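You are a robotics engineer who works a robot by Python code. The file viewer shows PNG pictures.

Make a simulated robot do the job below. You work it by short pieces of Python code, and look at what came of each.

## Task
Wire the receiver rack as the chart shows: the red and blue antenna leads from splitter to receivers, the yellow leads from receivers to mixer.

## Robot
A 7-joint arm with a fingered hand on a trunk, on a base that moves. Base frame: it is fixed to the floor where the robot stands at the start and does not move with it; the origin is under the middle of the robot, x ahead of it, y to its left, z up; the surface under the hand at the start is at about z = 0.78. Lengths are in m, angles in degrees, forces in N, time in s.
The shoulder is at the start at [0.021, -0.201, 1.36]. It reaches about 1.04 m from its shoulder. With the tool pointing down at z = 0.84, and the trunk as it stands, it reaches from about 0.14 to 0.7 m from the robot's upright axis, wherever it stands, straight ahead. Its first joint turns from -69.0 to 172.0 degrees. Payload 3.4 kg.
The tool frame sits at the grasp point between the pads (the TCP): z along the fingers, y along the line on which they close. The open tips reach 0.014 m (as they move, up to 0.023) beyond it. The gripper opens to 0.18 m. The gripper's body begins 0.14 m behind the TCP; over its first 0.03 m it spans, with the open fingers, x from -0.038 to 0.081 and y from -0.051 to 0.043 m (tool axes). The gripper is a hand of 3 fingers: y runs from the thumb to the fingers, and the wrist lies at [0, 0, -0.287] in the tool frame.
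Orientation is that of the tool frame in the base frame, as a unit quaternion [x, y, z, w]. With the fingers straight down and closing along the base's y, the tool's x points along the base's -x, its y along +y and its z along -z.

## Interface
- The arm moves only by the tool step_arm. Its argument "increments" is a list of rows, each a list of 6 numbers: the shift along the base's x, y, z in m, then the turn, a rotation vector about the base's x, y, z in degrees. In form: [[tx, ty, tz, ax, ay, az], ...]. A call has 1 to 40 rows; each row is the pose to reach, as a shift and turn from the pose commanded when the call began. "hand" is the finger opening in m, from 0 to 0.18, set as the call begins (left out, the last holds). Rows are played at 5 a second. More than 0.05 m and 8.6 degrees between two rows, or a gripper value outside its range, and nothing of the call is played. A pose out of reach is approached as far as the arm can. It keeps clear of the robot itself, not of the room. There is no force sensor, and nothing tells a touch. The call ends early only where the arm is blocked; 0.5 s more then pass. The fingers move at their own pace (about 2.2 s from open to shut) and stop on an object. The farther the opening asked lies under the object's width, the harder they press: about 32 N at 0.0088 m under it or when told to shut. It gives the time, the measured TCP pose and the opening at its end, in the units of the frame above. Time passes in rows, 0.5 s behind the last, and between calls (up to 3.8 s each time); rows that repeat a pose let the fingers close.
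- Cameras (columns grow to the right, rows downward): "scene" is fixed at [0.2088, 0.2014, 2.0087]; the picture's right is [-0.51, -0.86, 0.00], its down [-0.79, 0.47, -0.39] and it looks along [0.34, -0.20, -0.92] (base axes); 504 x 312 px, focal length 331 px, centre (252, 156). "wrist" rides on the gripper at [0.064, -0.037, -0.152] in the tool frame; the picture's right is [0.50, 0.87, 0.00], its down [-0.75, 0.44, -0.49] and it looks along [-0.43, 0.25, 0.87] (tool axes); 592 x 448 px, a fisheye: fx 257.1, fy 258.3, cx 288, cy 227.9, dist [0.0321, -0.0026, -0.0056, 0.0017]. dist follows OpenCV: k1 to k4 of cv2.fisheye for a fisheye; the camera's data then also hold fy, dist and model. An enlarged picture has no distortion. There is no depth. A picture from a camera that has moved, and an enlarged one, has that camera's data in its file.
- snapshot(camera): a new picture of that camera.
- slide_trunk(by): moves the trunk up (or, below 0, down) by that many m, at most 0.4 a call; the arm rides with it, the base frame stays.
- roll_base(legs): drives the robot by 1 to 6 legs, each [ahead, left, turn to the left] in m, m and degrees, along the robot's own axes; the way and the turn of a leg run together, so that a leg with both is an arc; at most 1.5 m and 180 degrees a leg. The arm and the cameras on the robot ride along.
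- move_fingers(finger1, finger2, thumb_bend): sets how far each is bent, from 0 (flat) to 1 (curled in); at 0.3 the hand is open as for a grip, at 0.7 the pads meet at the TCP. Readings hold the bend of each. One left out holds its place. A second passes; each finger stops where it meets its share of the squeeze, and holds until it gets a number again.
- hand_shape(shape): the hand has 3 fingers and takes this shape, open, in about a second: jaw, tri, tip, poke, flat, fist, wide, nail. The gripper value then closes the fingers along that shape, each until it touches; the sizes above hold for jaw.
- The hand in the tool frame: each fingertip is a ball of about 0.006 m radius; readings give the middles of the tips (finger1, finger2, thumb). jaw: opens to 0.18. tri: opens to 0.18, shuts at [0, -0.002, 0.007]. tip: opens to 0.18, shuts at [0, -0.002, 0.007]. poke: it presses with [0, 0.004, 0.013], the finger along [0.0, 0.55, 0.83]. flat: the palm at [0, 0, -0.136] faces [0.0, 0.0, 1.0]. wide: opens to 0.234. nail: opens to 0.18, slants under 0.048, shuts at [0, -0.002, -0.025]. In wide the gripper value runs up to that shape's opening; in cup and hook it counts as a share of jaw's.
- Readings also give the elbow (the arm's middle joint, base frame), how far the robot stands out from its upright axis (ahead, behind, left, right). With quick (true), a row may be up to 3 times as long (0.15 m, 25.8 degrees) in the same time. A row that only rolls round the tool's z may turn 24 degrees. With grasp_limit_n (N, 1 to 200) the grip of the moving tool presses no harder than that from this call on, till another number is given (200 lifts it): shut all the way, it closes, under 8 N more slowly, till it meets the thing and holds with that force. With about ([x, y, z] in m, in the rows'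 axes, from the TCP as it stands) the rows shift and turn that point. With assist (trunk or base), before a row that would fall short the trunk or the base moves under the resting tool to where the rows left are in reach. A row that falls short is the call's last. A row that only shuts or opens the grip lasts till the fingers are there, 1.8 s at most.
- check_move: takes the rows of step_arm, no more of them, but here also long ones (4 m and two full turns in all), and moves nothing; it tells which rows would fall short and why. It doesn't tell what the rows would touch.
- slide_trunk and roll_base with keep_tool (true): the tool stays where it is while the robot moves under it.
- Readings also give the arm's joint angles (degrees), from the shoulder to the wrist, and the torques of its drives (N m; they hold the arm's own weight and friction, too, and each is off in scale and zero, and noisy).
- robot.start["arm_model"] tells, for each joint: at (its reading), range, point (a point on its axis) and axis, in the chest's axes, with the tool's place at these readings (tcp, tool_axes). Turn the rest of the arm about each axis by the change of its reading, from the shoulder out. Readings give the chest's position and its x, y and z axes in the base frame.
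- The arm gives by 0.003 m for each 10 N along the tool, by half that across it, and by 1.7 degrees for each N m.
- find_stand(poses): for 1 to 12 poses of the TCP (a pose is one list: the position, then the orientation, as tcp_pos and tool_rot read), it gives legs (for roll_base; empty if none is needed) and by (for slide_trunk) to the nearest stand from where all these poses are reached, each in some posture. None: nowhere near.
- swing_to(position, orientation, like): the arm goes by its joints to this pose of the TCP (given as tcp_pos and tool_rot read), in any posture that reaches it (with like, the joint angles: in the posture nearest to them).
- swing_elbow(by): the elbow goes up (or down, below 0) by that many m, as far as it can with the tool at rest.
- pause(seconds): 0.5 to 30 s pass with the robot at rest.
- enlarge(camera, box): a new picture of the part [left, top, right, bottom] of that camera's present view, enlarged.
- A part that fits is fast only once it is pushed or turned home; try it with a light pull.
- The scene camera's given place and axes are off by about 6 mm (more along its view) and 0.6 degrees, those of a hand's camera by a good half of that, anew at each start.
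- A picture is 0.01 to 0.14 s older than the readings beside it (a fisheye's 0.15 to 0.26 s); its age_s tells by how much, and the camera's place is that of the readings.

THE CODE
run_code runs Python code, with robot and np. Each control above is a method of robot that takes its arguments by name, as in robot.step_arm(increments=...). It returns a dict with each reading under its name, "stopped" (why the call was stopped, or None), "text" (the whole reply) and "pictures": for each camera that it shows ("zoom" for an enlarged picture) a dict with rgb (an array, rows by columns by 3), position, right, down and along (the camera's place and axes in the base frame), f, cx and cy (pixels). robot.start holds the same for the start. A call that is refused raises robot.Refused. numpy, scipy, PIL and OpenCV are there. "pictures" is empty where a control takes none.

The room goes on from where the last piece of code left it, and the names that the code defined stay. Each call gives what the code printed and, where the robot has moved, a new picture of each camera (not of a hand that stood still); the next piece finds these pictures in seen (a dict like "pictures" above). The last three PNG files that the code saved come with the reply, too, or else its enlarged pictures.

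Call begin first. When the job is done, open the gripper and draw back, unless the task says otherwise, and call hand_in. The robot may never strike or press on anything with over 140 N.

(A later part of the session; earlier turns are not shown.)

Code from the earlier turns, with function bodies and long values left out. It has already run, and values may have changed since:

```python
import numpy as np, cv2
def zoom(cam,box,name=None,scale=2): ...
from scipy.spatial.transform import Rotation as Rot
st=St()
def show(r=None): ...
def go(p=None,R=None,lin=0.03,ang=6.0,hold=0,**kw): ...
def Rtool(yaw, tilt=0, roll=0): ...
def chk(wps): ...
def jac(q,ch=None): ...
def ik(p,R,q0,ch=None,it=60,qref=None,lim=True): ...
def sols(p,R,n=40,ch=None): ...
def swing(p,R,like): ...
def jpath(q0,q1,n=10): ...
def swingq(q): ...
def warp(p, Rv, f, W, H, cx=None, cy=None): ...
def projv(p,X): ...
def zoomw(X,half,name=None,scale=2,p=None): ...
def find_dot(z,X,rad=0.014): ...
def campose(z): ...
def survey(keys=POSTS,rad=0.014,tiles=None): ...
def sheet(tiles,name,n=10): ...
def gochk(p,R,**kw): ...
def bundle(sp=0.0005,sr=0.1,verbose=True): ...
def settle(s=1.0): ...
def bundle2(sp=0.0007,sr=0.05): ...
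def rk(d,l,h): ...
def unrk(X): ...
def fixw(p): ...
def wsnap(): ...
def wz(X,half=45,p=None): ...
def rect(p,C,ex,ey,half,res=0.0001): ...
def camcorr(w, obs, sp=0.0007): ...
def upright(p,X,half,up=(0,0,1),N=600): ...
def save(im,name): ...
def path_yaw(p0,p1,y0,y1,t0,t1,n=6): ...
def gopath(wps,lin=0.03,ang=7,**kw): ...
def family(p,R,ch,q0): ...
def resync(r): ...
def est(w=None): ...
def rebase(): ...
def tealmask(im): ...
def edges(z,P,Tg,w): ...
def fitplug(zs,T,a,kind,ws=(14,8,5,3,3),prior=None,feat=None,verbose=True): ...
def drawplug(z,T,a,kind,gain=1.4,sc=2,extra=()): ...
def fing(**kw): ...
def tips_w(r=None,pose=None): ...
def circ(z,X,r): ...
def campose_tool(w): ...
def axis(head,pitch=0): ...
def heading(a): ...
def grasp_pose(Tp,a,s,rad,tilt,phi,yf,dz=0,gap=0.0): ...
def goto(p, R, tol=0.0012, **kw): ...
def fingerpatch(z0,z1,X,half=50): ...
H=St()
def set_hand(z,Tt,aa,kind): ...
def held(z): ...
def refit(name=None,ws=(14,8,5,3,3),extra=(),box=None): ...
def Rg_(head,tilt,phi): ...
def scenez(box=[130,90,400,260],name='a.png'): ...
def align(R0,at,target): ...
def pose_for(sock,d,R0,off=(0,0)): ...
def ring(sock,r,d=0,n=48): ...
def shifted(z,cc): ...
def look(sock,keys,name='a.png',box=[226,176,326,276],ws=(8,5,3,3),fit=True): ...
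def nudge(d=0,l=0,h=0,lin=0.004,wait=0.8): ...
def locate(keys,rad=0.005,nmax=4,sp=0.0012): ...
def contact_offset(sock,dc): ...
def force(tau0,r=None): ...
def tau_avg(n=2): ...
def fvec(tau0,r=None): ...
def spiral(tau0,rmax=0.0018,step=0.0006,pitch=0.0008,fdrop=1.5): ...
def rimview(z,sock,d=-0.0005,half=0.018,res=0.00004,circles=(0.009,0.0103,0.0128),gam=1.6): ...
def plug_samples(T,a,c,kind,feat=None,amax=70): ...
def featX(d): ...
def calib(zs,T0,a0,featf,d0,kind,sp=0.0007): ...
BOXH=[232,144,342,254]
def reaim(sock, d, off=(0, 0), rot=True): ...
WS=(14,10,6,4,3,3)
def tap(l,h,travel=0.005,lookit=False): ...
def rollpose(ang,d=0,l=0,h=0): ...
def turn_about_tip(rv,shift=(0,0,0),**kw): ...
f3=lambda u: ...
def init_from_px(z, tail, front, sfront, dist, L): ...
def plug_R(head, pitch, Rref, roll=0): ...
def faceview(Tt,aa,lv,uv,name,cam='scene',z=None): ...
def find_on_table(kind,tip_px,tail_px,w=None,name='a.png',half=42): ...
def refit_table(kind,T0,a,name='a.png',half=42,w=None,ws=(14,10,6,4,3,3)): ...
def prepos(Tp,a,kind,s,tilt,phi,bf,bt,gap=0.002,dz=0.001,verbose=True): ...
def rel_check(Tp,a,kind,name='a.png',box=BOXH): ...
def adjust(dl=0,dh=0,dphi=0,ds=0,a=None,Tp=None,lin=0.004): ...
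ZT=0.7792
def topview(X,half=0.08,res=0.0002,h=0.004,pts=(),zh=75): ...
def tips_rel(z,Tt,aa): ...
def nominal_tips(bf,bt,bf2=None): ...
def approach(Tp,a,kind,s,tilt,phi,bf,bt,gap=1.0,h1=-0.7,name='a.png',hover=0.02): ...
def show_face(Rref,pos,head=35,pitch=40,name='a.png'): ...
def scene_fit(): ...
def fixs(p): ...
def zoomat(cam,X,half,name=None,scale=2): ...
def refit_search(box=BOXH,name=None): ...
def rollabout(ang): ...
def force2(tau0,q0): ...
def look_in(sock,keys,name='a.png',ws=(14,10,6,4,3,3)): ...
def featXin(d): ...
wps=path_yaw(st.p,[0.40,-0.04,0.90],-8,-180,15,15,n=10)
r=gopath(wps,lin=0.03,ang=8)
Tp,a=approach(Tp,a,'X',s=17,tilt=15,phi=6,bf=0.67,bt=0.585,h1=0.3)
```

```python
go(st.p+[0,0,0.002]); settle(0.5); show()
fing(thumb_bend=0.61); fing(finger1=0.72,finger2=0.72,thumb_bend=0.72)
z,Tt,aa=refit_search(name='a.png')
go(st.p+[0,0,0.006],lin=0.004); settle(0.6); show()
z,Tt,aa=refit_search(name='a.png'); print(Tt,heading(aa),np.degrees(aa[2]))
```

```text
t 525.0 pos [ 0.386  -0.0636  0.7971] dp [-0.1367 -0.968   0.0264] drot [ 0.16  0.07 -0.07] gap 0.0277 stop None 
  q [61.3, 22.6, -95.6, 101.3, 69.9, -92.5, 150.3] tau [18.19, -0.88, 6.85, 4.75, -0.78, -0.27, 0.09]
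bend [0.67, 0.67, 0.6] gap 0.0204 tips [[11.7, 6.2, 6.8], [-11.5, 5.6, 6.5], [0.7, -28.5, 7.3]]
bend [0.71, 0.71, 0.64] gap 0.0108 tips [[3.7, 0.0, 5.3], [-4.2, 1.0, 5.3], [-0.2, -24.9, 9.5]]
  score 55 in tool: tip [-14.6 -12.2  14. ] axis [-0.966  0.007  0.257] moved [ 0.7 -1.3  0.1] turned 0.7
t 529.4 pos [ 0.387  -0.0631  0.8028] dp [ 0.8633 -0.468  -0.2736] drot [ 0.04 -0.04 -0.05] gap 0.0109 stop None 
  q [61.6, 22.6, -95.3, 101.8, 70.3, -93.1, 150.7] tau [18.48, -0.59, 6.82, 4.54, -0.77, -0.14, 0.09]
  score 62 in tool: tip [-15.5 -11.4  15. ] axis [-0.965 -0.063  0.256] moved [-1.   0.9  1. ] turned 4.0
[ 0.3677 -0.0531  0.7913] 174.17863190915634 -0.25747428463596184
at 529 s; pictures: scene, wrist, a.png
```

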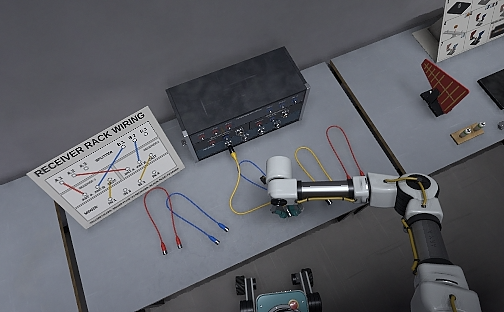

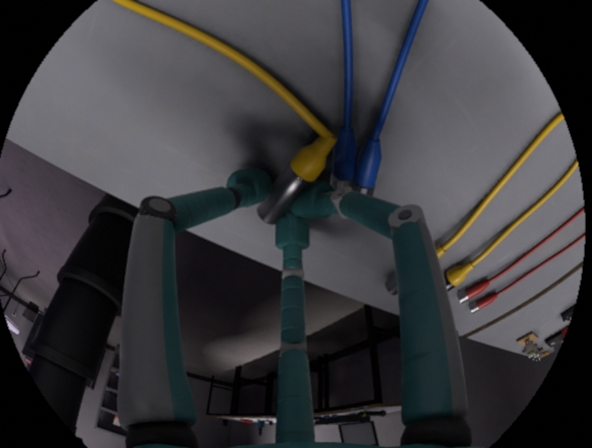

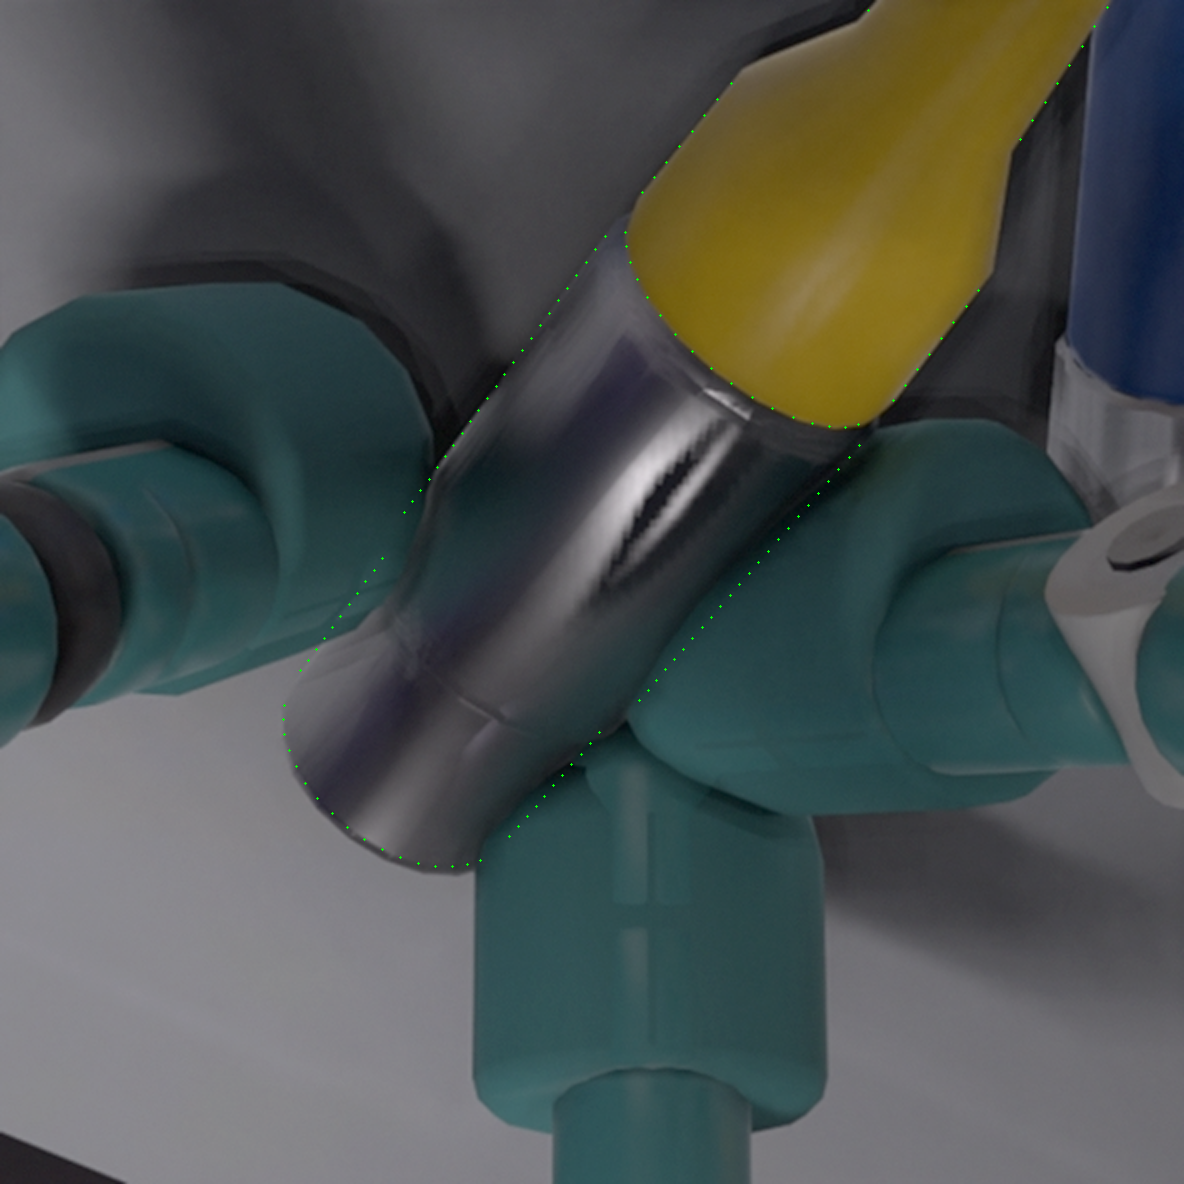

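```python
def carry_to(tip,head,lin=0.01,ang=4,pitch=None):
    a0=st.R.apply(H.at); dR=Rot.from_euler('z',((head-heading(a0)+180)%360-180),degrees=True); R=dR*st.R
    return go(np.array(tip)-R.apply(H.Tt),R,lin=lin,ang=ang)
tipz=(st.p+st.R.apply(H.Tt))[2]
carry_to([0.362,-0.02,tipz+0.004],180)
carry_to([0.365,-0.042,tipz+0.004],-140); settle(0.8)
z,Tt,aa=refit_search(name='a.png'); print(Tt,heading(aa),np.degrees(aa[2]))
show()
```

```text
score 10 in tool: tip [-2.5 -9.4 14.8] axis [-0.785  0.037  0.618] moved [13.   2.  -0.3] turned 24.0
[ 0.3765 -0.037   0.794 ] -131.72004935224086 -22.246178357614543
t 534.0 pos [ 0.385  -0.0363  0.8077] dp [-0.7143  0.0618  0.6264] drot [ 0.08 -0.1  -0.28] gap 0.0134 stop None 
  q [66.3, 17.9, -106.4, 108.7, 62.1, -92.6, 120.0] tau [17.88, -1.29, 6.86, 4.18, -0.82, -0.17, 0.12]
at 534 s; pictures: scene, wrist, a.png
```

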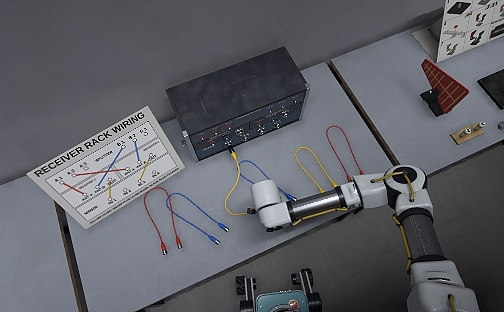

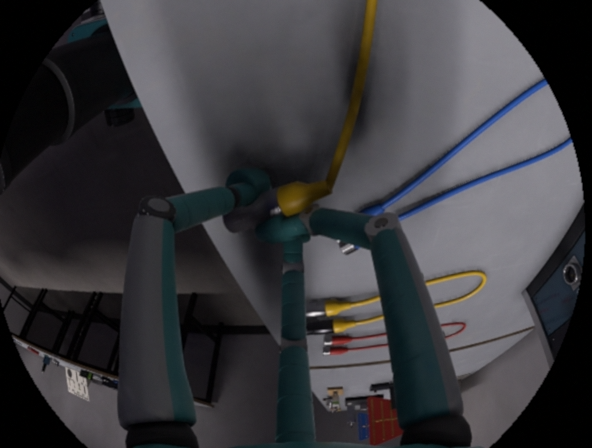

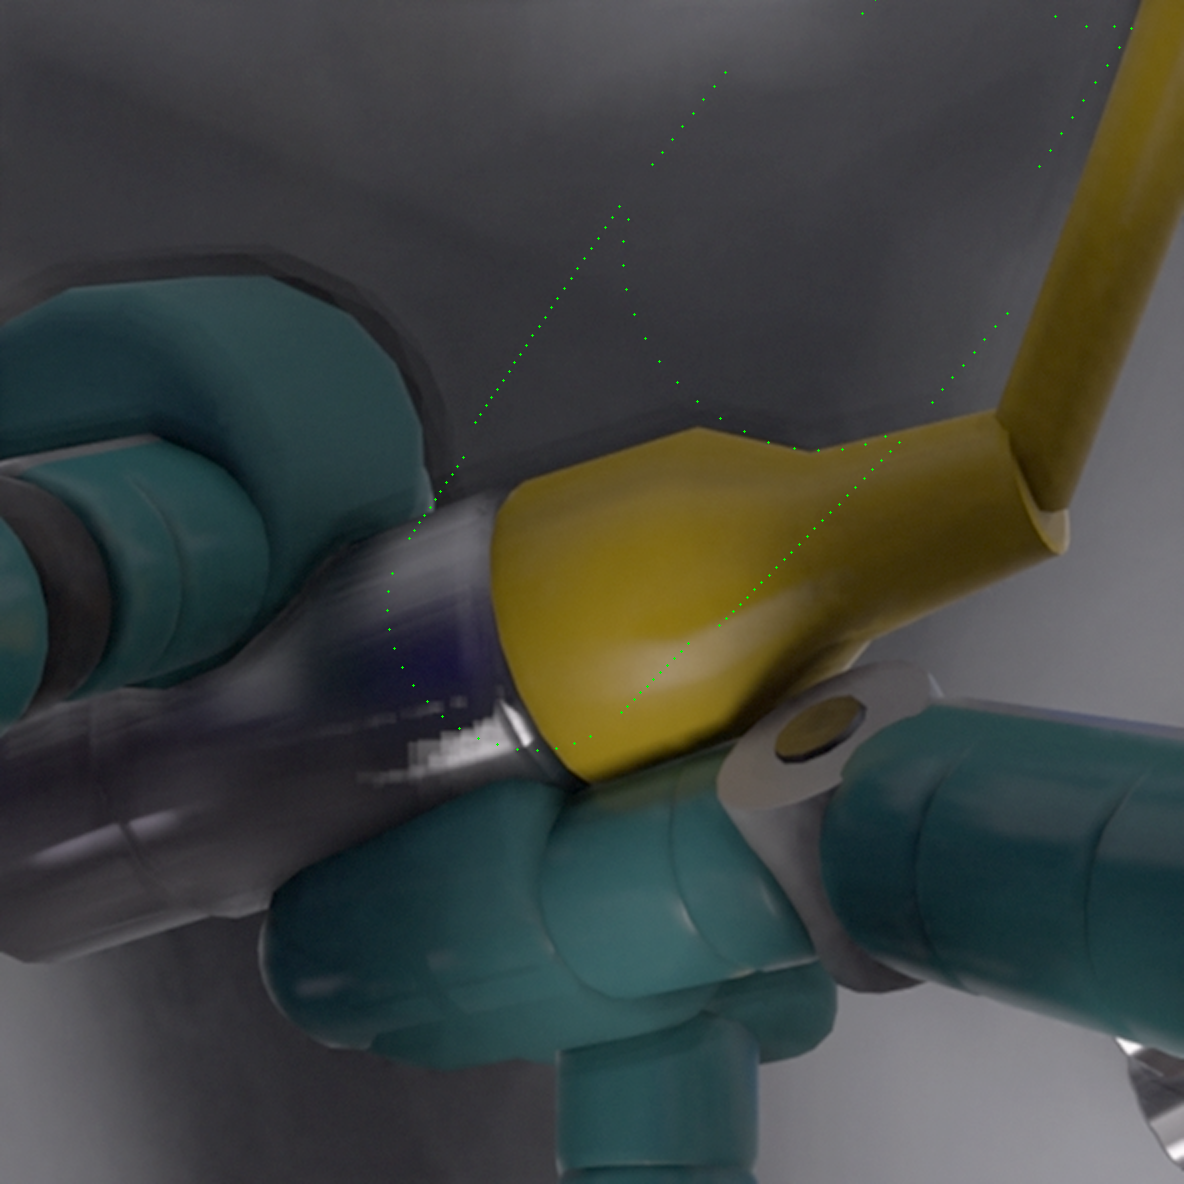

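```python
go(st.p+[0,0,-0.007],lin=0.004); settle(0.6); show()
fing(finger1=0.62,finger2=0.62,thumb_bend=0.56)
go(st.p+[0,0,0.03],lin=0.01); go([0.40,-0.02,0.88],Rtool(-170,15)); settle(0.8); show()
save(topview([0.41,-0.02,ZT],half=0.1,res=0.00025,zh=100),'a.png')
scenez([170,120,340,240],'b.png')
```

```text
t 535.4 pos [ 0.3868 -0.036   0.8014] dp [1.0857 0.3618 1.3264] drot [ 0.08 -0.1  -0.28] gap 0.0134 stop None 
  q [65.8, 17.8, -106.7, 108.0, 61.5, -92.1, 119.8] tau [17.91, -1.15, 6.63, 4.57, -0.84, -0.19, 0.11]
bend [0.62, 0.62, 0.56] gap 0.0397 tips [[20.3, 12.5, 7.5], [-21.3, 12.2, 7.0], [0.4, -37.7, 6.6]]
t 540.3 pos [ 0.4005 -0.0192  0.8799] dp [ 0.5  0.8 -0.1] drot [-0.1   0.21 -0.04] gap 0.0396 stop None 
  q [68.2, 20.2, -92.2, 106.8, 79.2, -96.2, 143.2] tau [19.41, -1.48, 7.17, 3.77, -0.71, -0.12, 0.09]
at 540 s; pictures: scene, wrist, a.png, b.png
```

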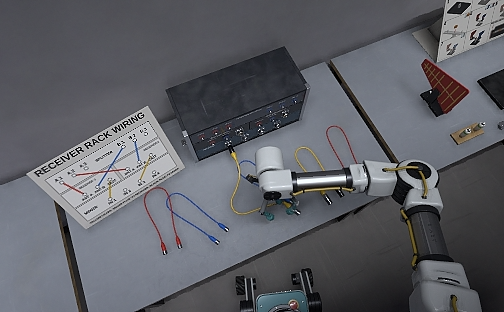

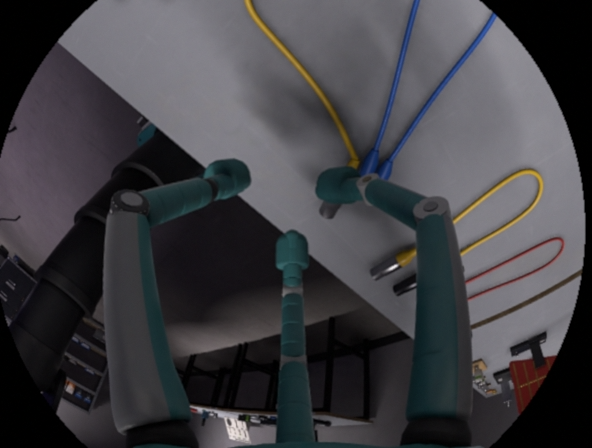

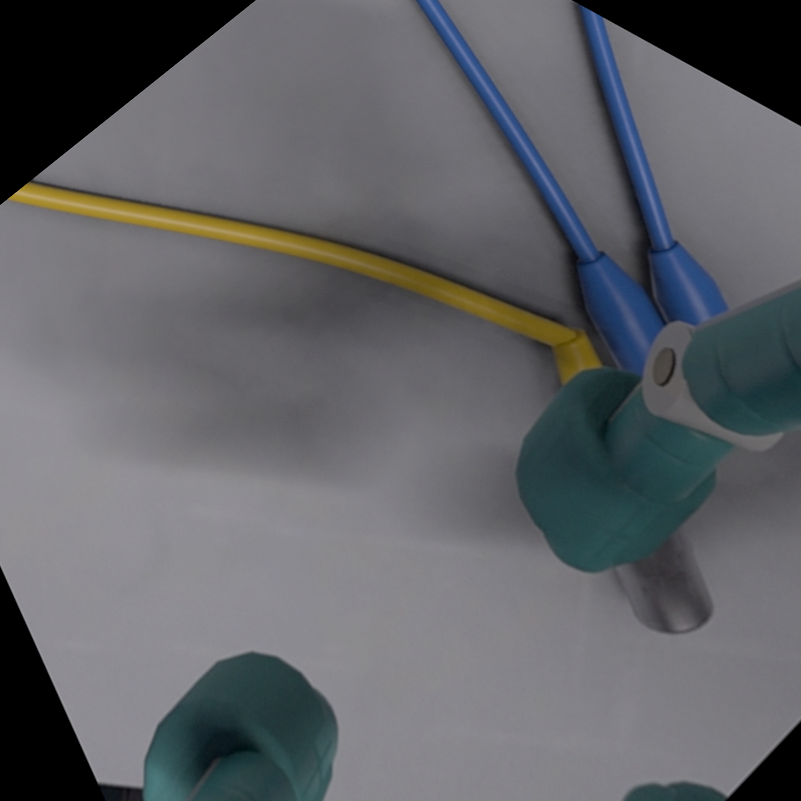

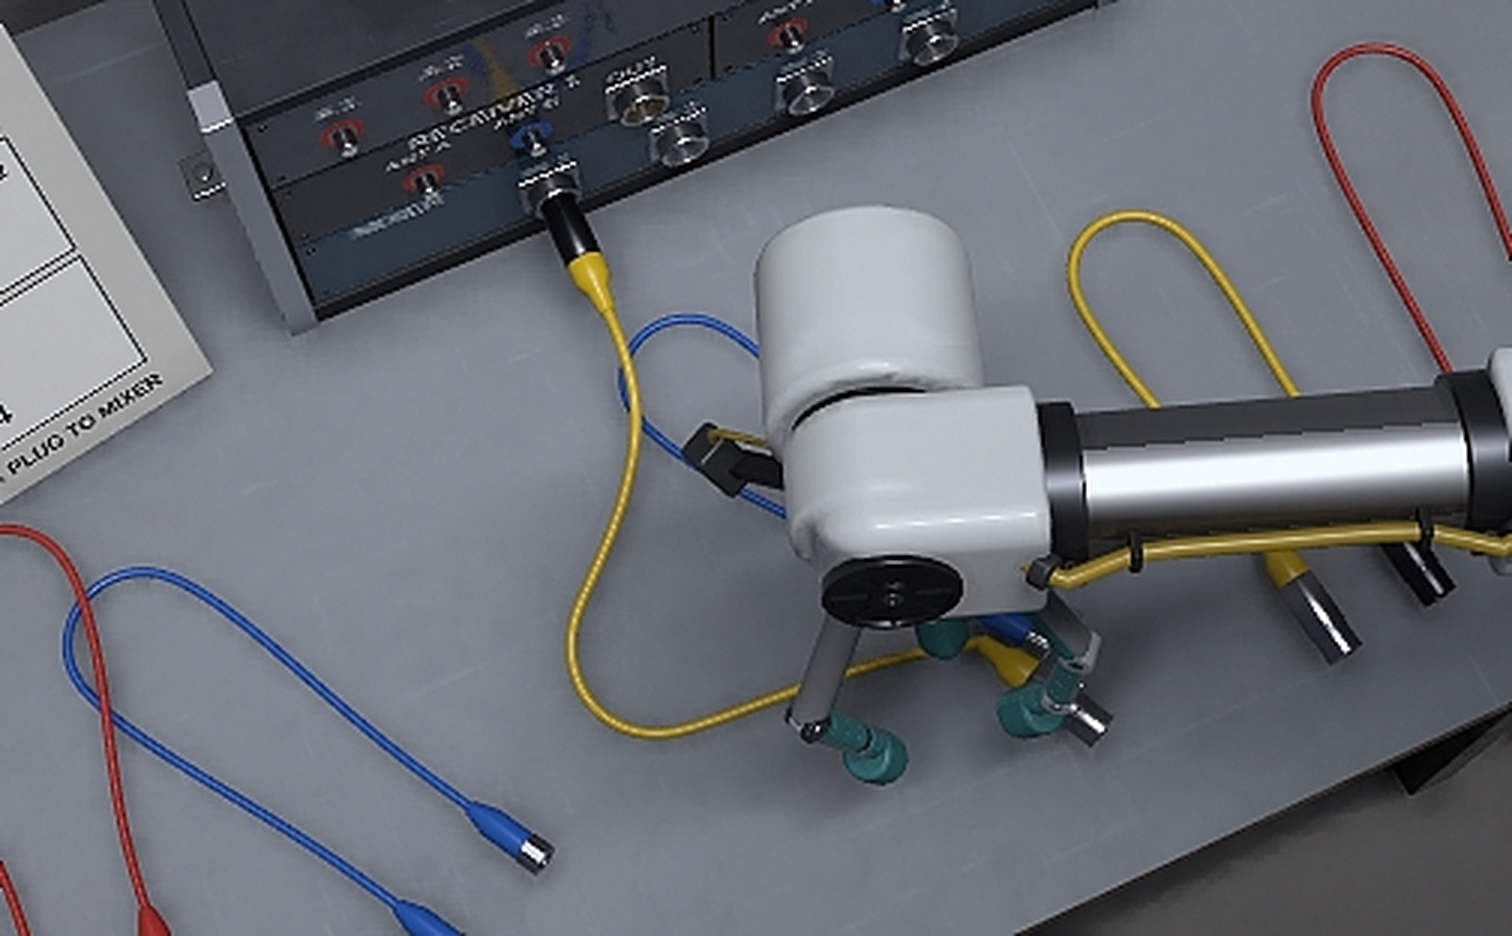

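```python
go([0.385,-0.075,0.87],Rtool(-162,15)); settle(0.8); rebase()
save(topview([0.40,-0.07,ZT]),'b.png')
Tp,a=refit_table('X',np.array([0.361,-0.087,ZT+0.0093]),axis(-160),ws=(30,20,14,10,6,4,3,3))
```

```text
fit tip [ 0.36   -0.0868  0.7878] head -158.6 pitch -0.7 n 130 med 0.17 sd [0.14 0.11 0.23 0.03 0.12]
at 542 s; pictures: scene, wrist, b.png, a.png
```

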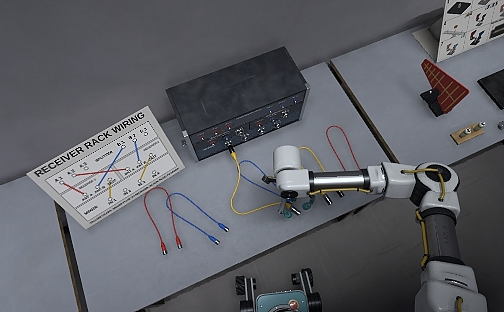

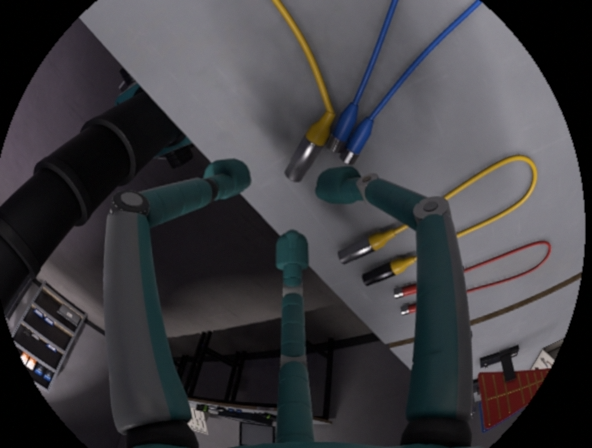

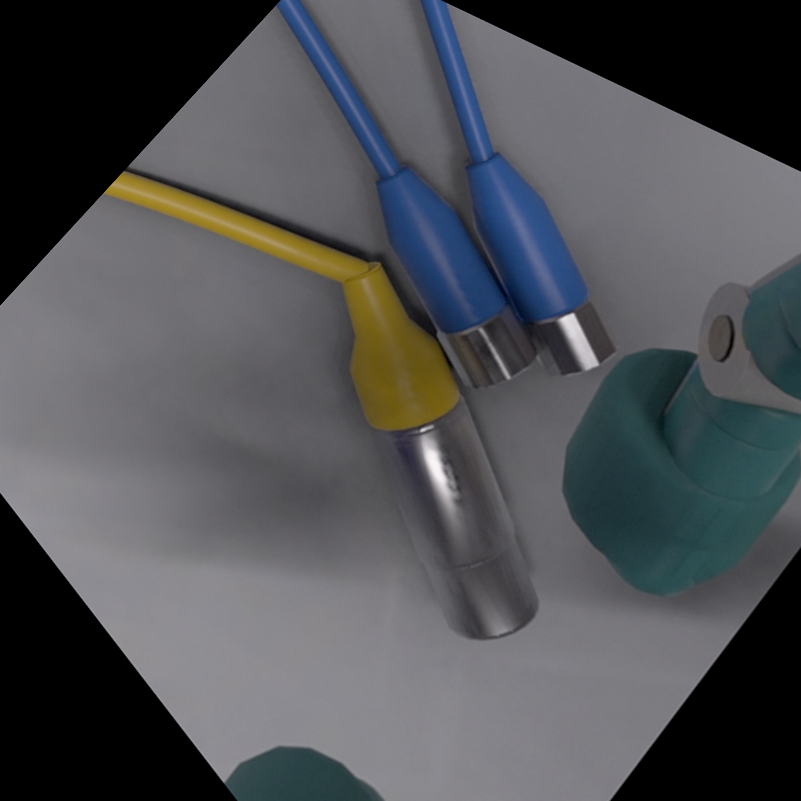

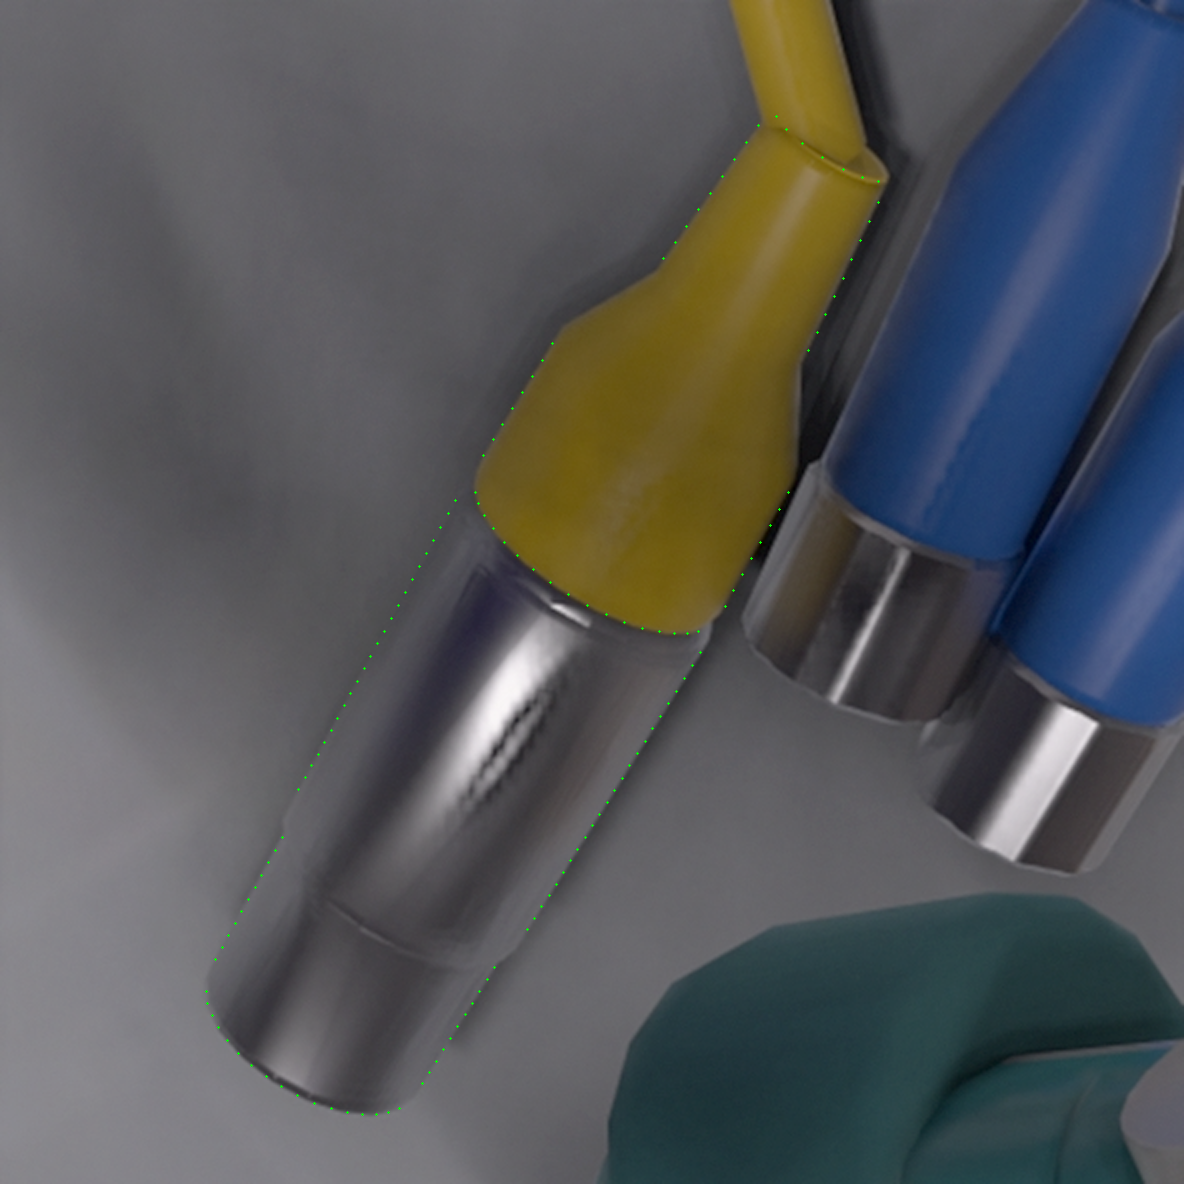

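```python
fing(finger1=0.67,finger2=0.67,thumb_bend=0.585)
Tp,a=approach(Tp,a,'X',s=24,tilt=20,phi=6,bf=0.67,bt=0.585,h1=0.8); show()
adjust(ds=7,a=a); show(); print(tips_w(pose=est()))
z,Tt,aa=refit_search(name='a.png'); print(tips_rel(z,Tt,aa).round(1))
```

```text
bend [0.67, 0.67, 0.58] gap 0.0266 tips [[12.7, 5.7, 8.3], [-12.1, 7.2, 7.2], [-0.3, -33.2, 7.0]]
fit tip [ 0.3612 -0.0882  0.7883] head -158.7 pitch -0.4 n 127 med 0.38 sd [0.14 0.11 0.15 0.03 0.07]
  tips (s,l,h) [[34.9, 22.1, 4.3], [13.4, 20.9, 12.0], [24.8, -17.8, 3.9]] head -157.7 z 0.7873
  tips (s,l,h) [[34.6, 15.9, 1.1], [13.0, 14.8, 8.9], [24.3, -23.9, 0.8]] head -157.8 z 0.7883
t 548.8 pos [ 0.3884 -0.0837  0.7987] dp [1.1997 0.4039 0.1098] drot [ 0.02 -0.08  0.22] gap 0.0267 stop None 
  q [64.6, 19.6, -101.0, 98.9, 70.0, -95.1, 129.4] tau [18.79, -1.21, 6.54, 3.44, -0.9, -0.18, 0.07]
t 550.3 pos [ 0.3932 -0.0816  0.7986] dp [-0.4799 -0.1447  0.0098] drot [-0.09 -0.1   0.24] gap 0.0264 stop None 
  q [64.6, 18.7, -100.8, 97.7, 70.2, -95.2, 129.0] tau [19.26, -0.98, 6.78, 4.05, -0.78, -0.17, 0.07]
[[ 0.4042 -0.0868  0.7891]
 [ 0.3835 -0.0941  0.7967]
 [ 0.3791 -0.0531  0.7886]]
  score 63 in tool: tip [-25.7  -9.1  16.7] axis [-0.968 -0.003  0.252] moved [-4.4 -0.2 -1.9] turned 5.8
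[[ 38.2  16.    2. ]
 [ 15.6  15.5   7.5]
 [ 26.8 -24.4   0.4]]
at 550 s; pictures: scene, wrist, a.png
```

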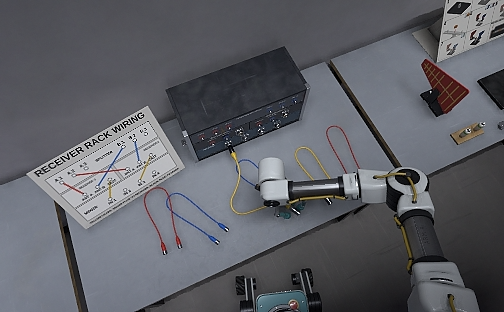

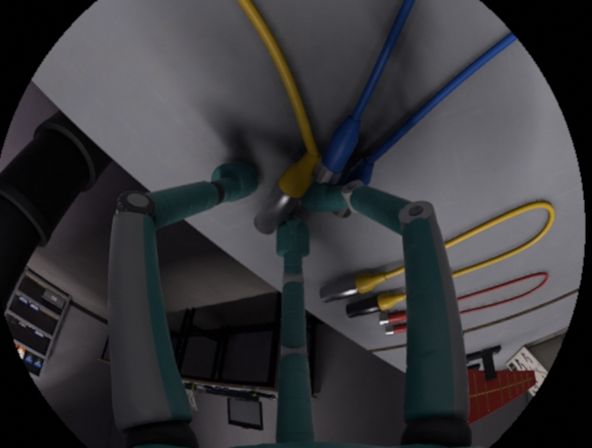

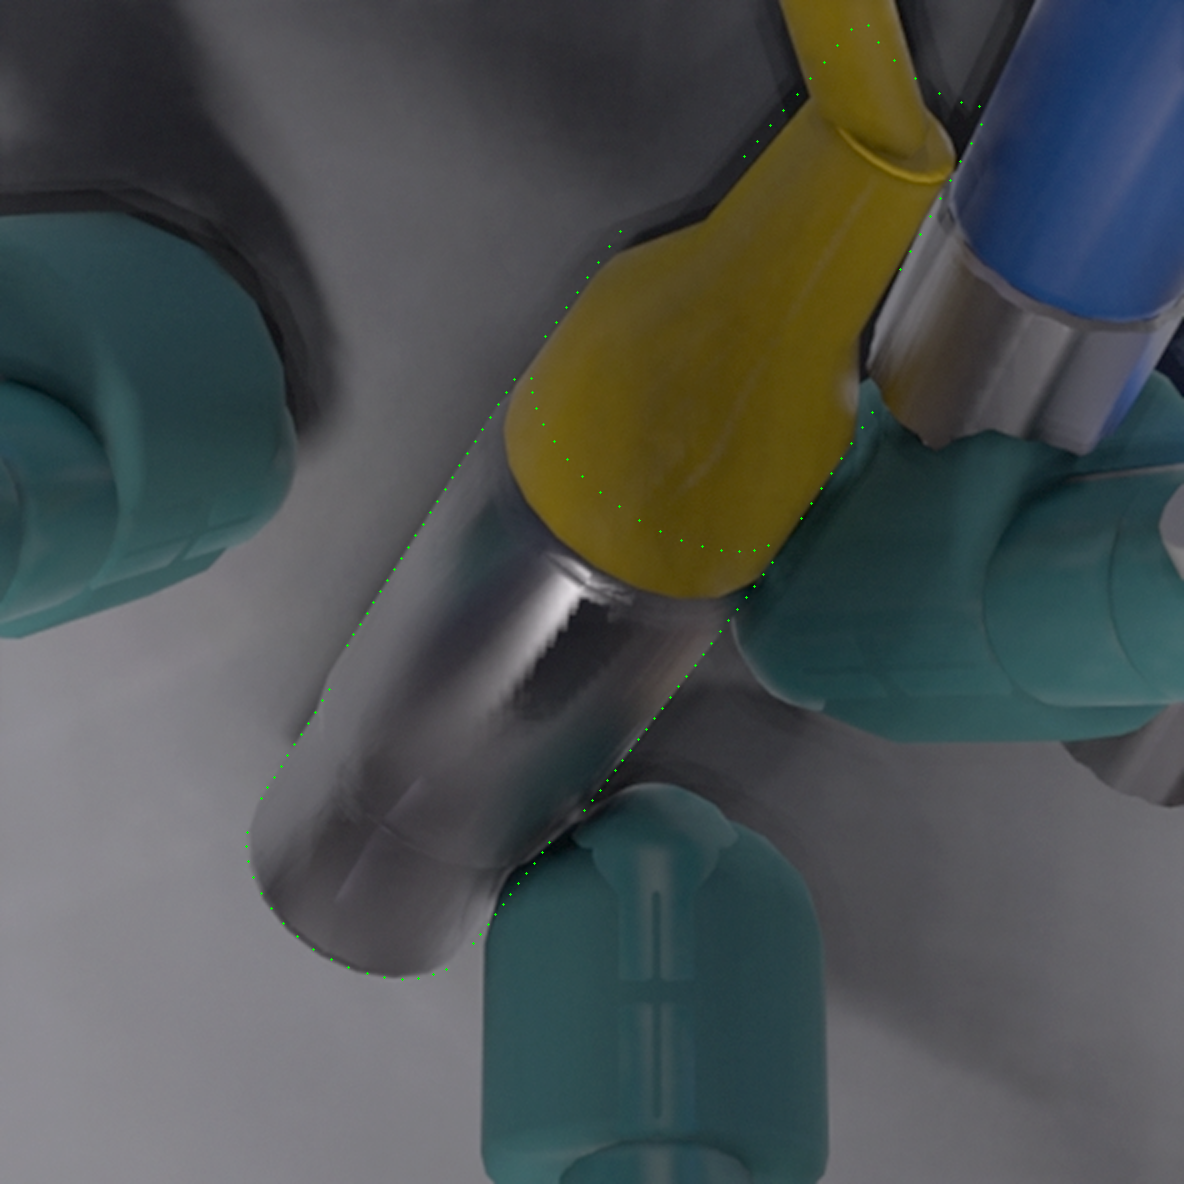

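```python
zoom('wrist',[200,60,440,260],'a.png',2)
zoomat('scene',np.array([0.41,-0.08,0.79]),30,'b.png',2)
```

```text
at 550 s; pictures: a.png, b.png
```

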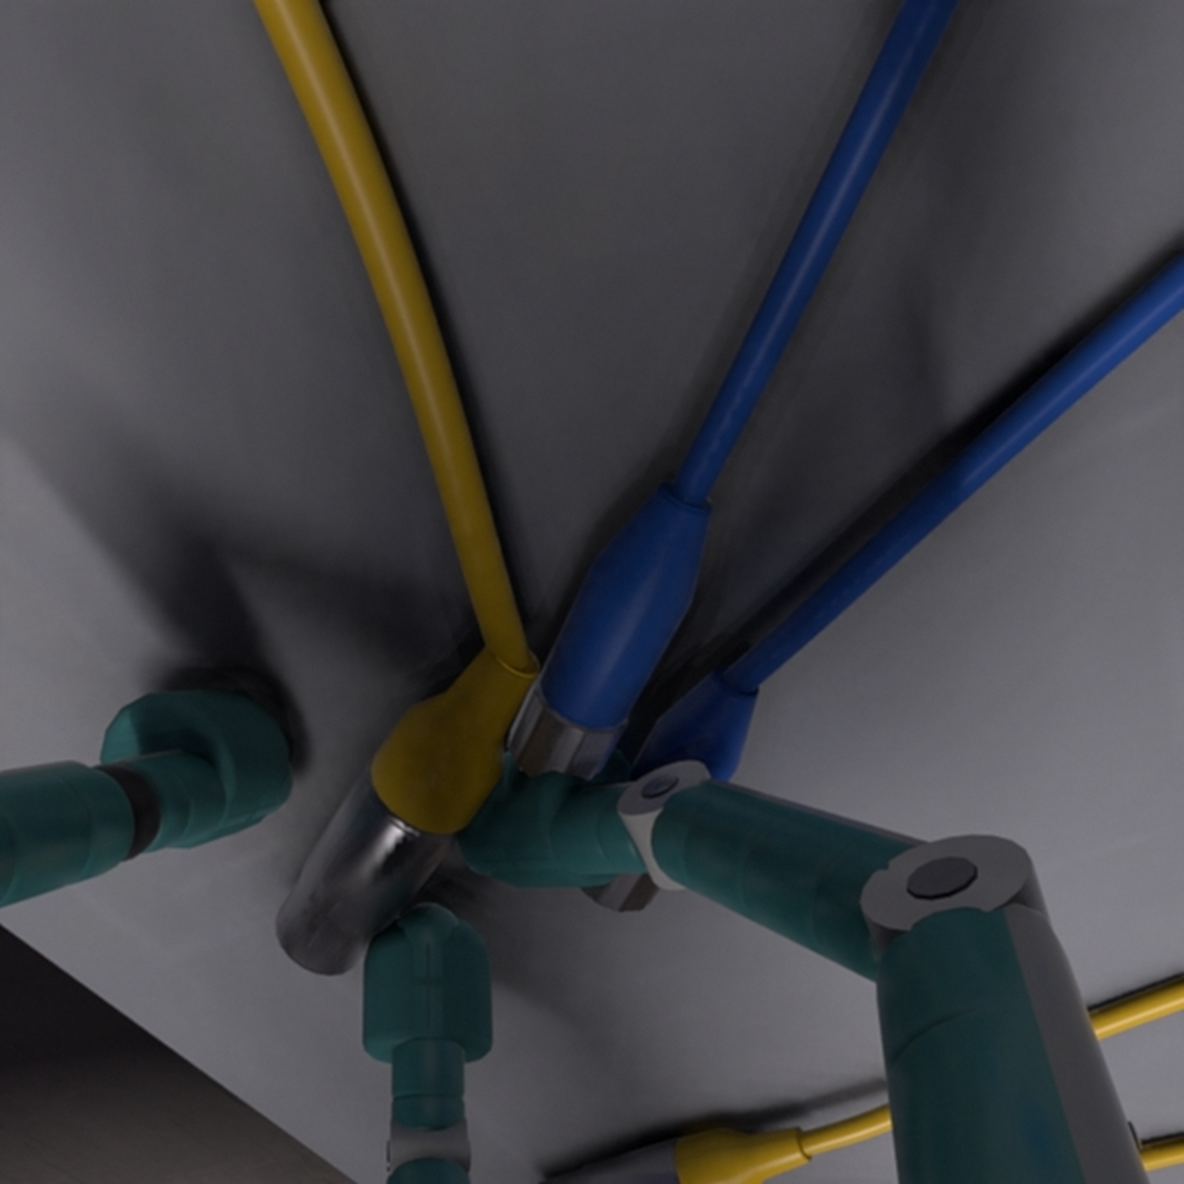

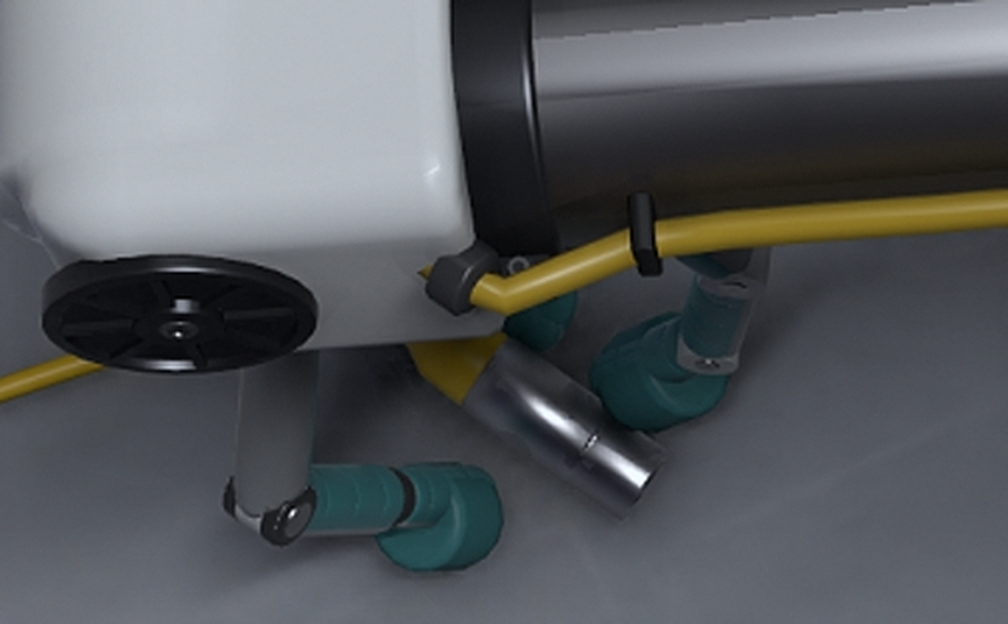

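```python
def refit_flat(Tp,a,kind,name=None,box=None):
    z=fixw(zoom('wrist',box or BOXH)); h=ZT+(0.0093 if kind=='X' else 0.0073)
    Tp,a=fitplug([z],Tp,a,kind,ws=(30,20)+WS,prior=lambda T,a:[(T[2]-h)*1000,a[2]*100]); set_hand(z,Tp,a,kind)
    print(tips_rel(z,Tp,a).round(1).tolist())
    if name: save(drawplug(z,Tp,a,kind),name)
    return Tp,a
Tp,a=refit_flat(Tp,a,'X','a.png')
fing(thumb_bend=0.61); fing(finger1=0.685,finger2=0.685,thumb_bend=0.72); settle(0.5); print(st.r['bend'],st.r['finger_gap'])
z,Tt,aa=refit_search(name='b.png'); print(tips_rel(z,Tt,aa).round(1))
```

```text
fit tip [ 0.3611 -0.0875  0.7878] head -157.7 pitch -0.4 n 121 med 0.28 sd [0.19 0.14 0.17 0.04 0.08]
[[40.3, 16.2, 1.0], [18.5, 15.2, 8.8], [29.9, -24.5, 0.6]]
bend [0.67, 0.67, 0.61] gap 0.0201 tips [[11.1, 7.2, 6.9], [-12.1, 7.2, 7.2], [0.2, -27.1, 6.4]]
bend [0.68, 0.68, 0.67] gap 0.0117 tips [[10.7, 4.3, 8.1], [-11.1, 5.5, 7.5], [0.3, -20.8, 10.8]]
[0.65, 0.66, 0.69] 0.013
  score 17 in tool: tip [-13.5 -14.1  -2.1] axis [-0.822  0.079  0.563] moved [ 13.6  -5.5 -22.4] turned 14.5
[[ 12.3  31.3 -18.4]
 [ -4.3  29.4  -7.1]
 [  4.6   5.7 -16. ]]
at 553 s; pictures: scene, wrist, a.png, b.png
```

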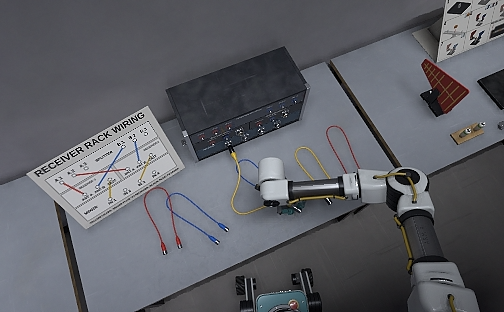

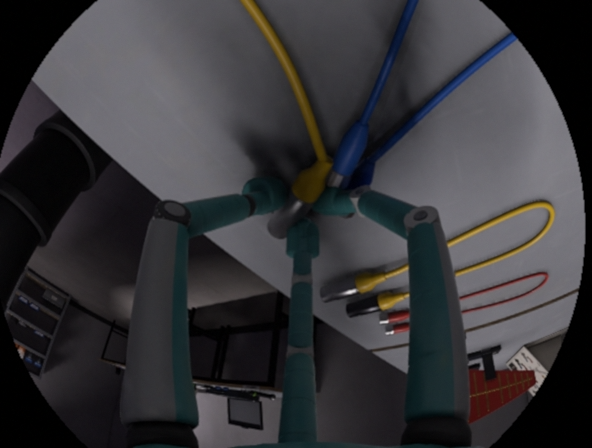

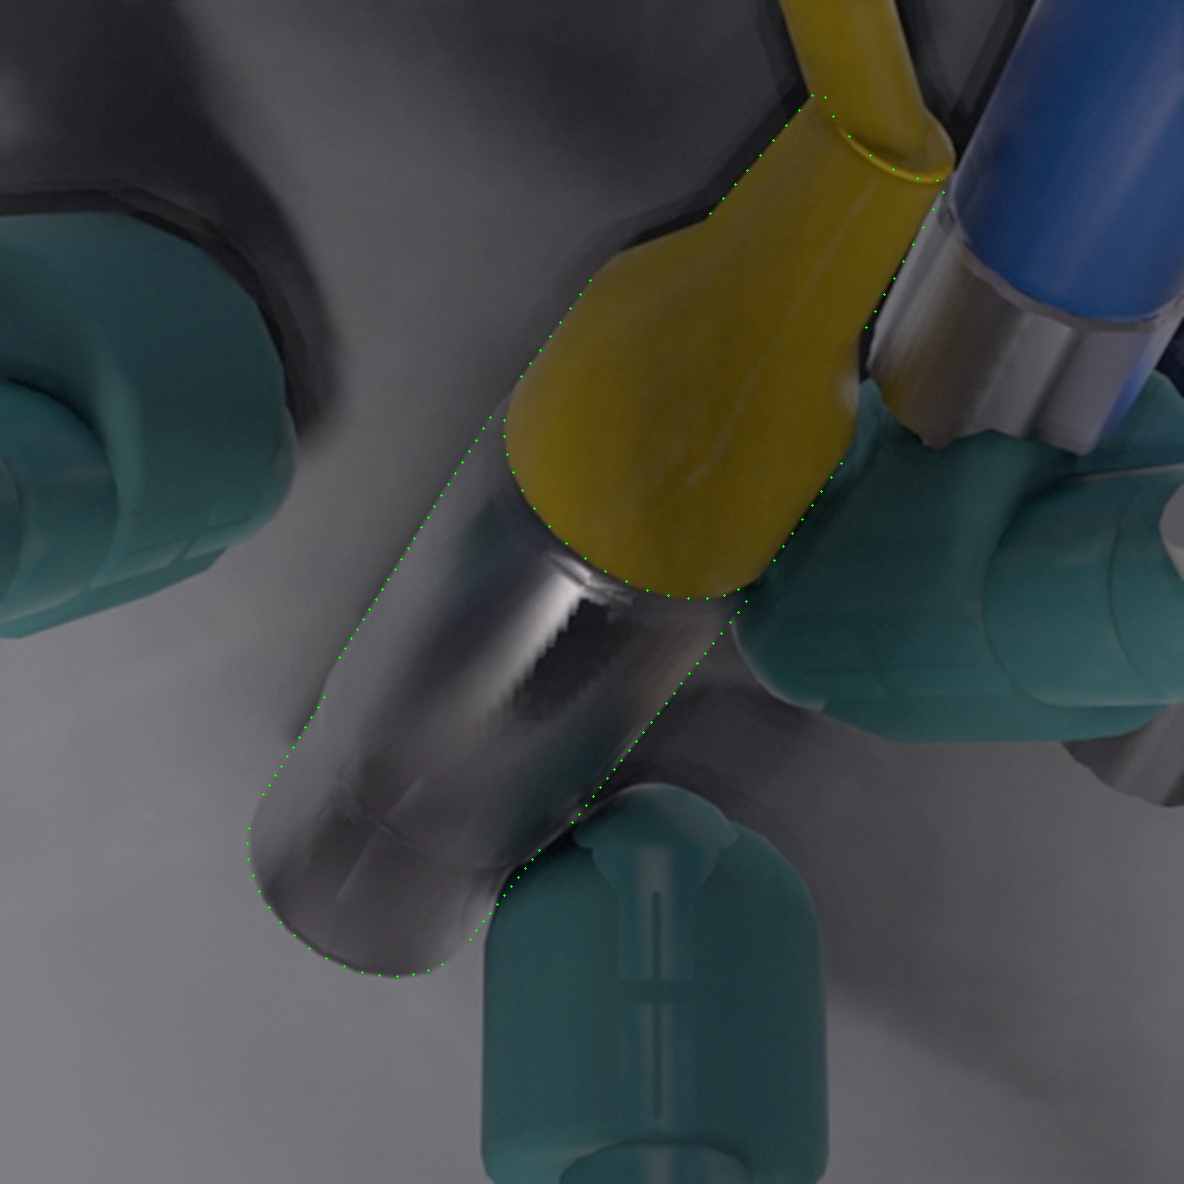

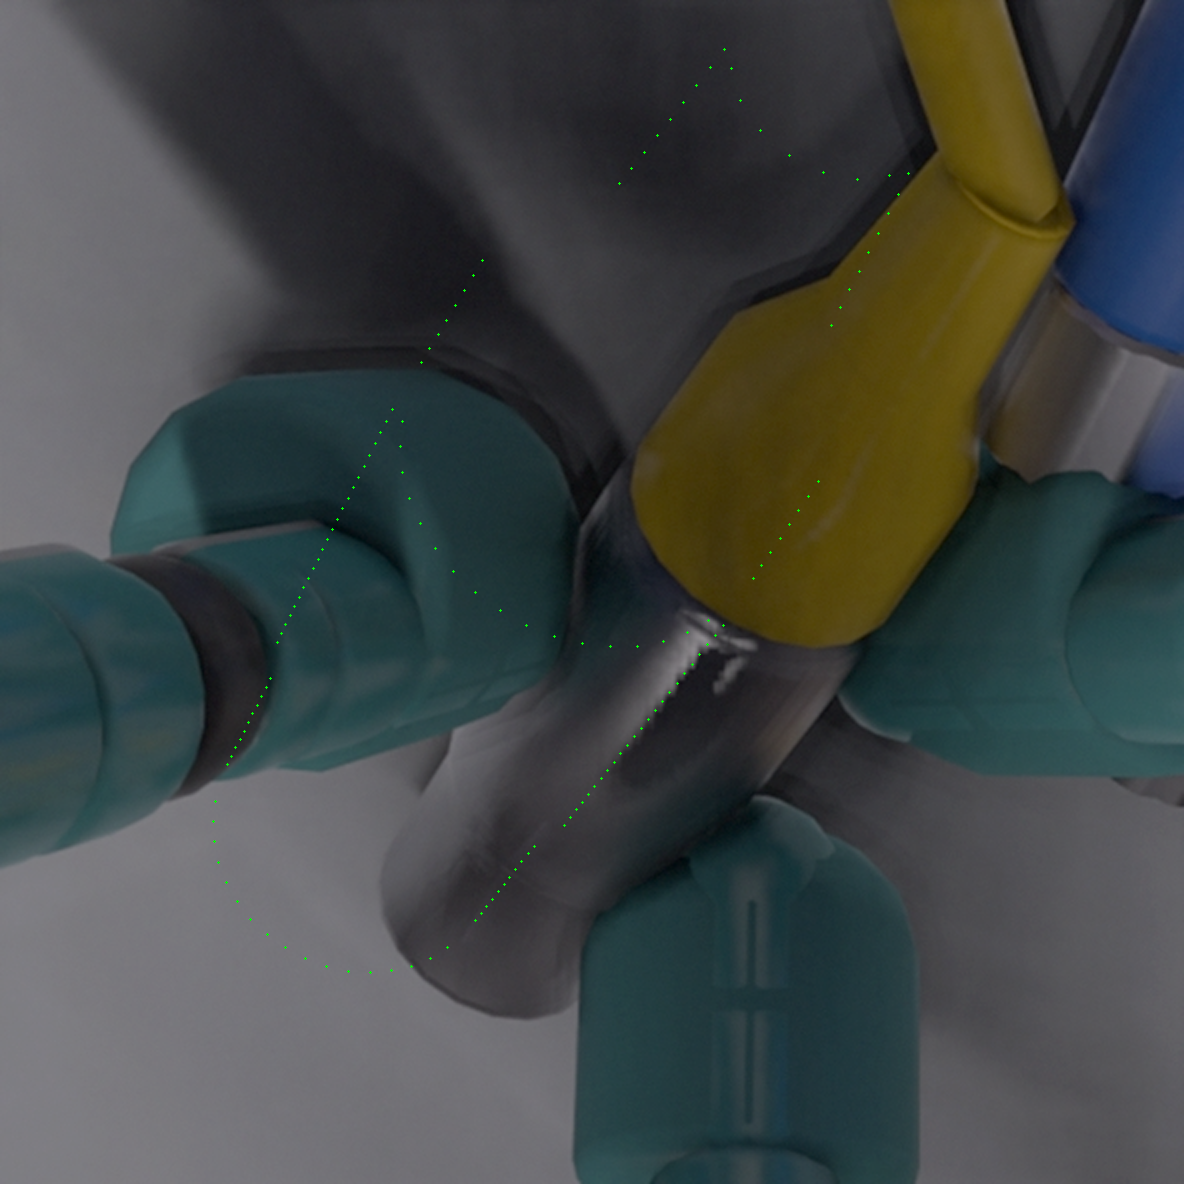

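```python
for i in range(3):
    settle(0.5); print(st.r['bend'],st.r['finger_gap'],(np.array(st.r['fingertips'])*1000).round(1).tolist())
show()
Tp,a=refit_flat(Tp+np.cross([0,0,1],a)*0.004,a,'X','a.png')
```

```text
[0.67, 0.67, 0.68] 0.0123 [[10.2, 9.0, 7.3], [-11.3, 9.3, 7.4], [0.6, -15.6, 9.8]]
[0.68, 0.67, 0.67] 0.0119 [[9.8, 5.6, 7.6], [-10.1, 6.3, 7.4], [-1.0, -19.3, 10.0]]
[0.68, 0.67, 0.67] 0.0119 [[9.8, 5.6, 7.6], [-10.1, 6.3, 7.4], [-1.0, -19.3, 10.0]]
t 554.8 pos [ 0.3947 -0.0813  0.8   ] dp [1.0201 0.1553 1.4098] drot [-0.2  -0.12  0.26] gap 0.0119 stop None 
  q [64.8, 18.7, -100.7, 97.7, 70.2, -95.4, 129.0] tau [17.04, -1.9, 5.94, 4.35, -0.27, 0.41, 0.08]
fit tip [ 0.3609 -0.0911  0.7878] head -156.5 pitch -0.2 n 90 med 0.24 sd [0.2  0.15 0.18 0.04 0.08]
[[39.4, 12.7, 2.3], [20.8, 12.0, 9.4], [29.3, -12.6, 1.1]]
at 555 s; pictures: scene, wrist, a.png
```

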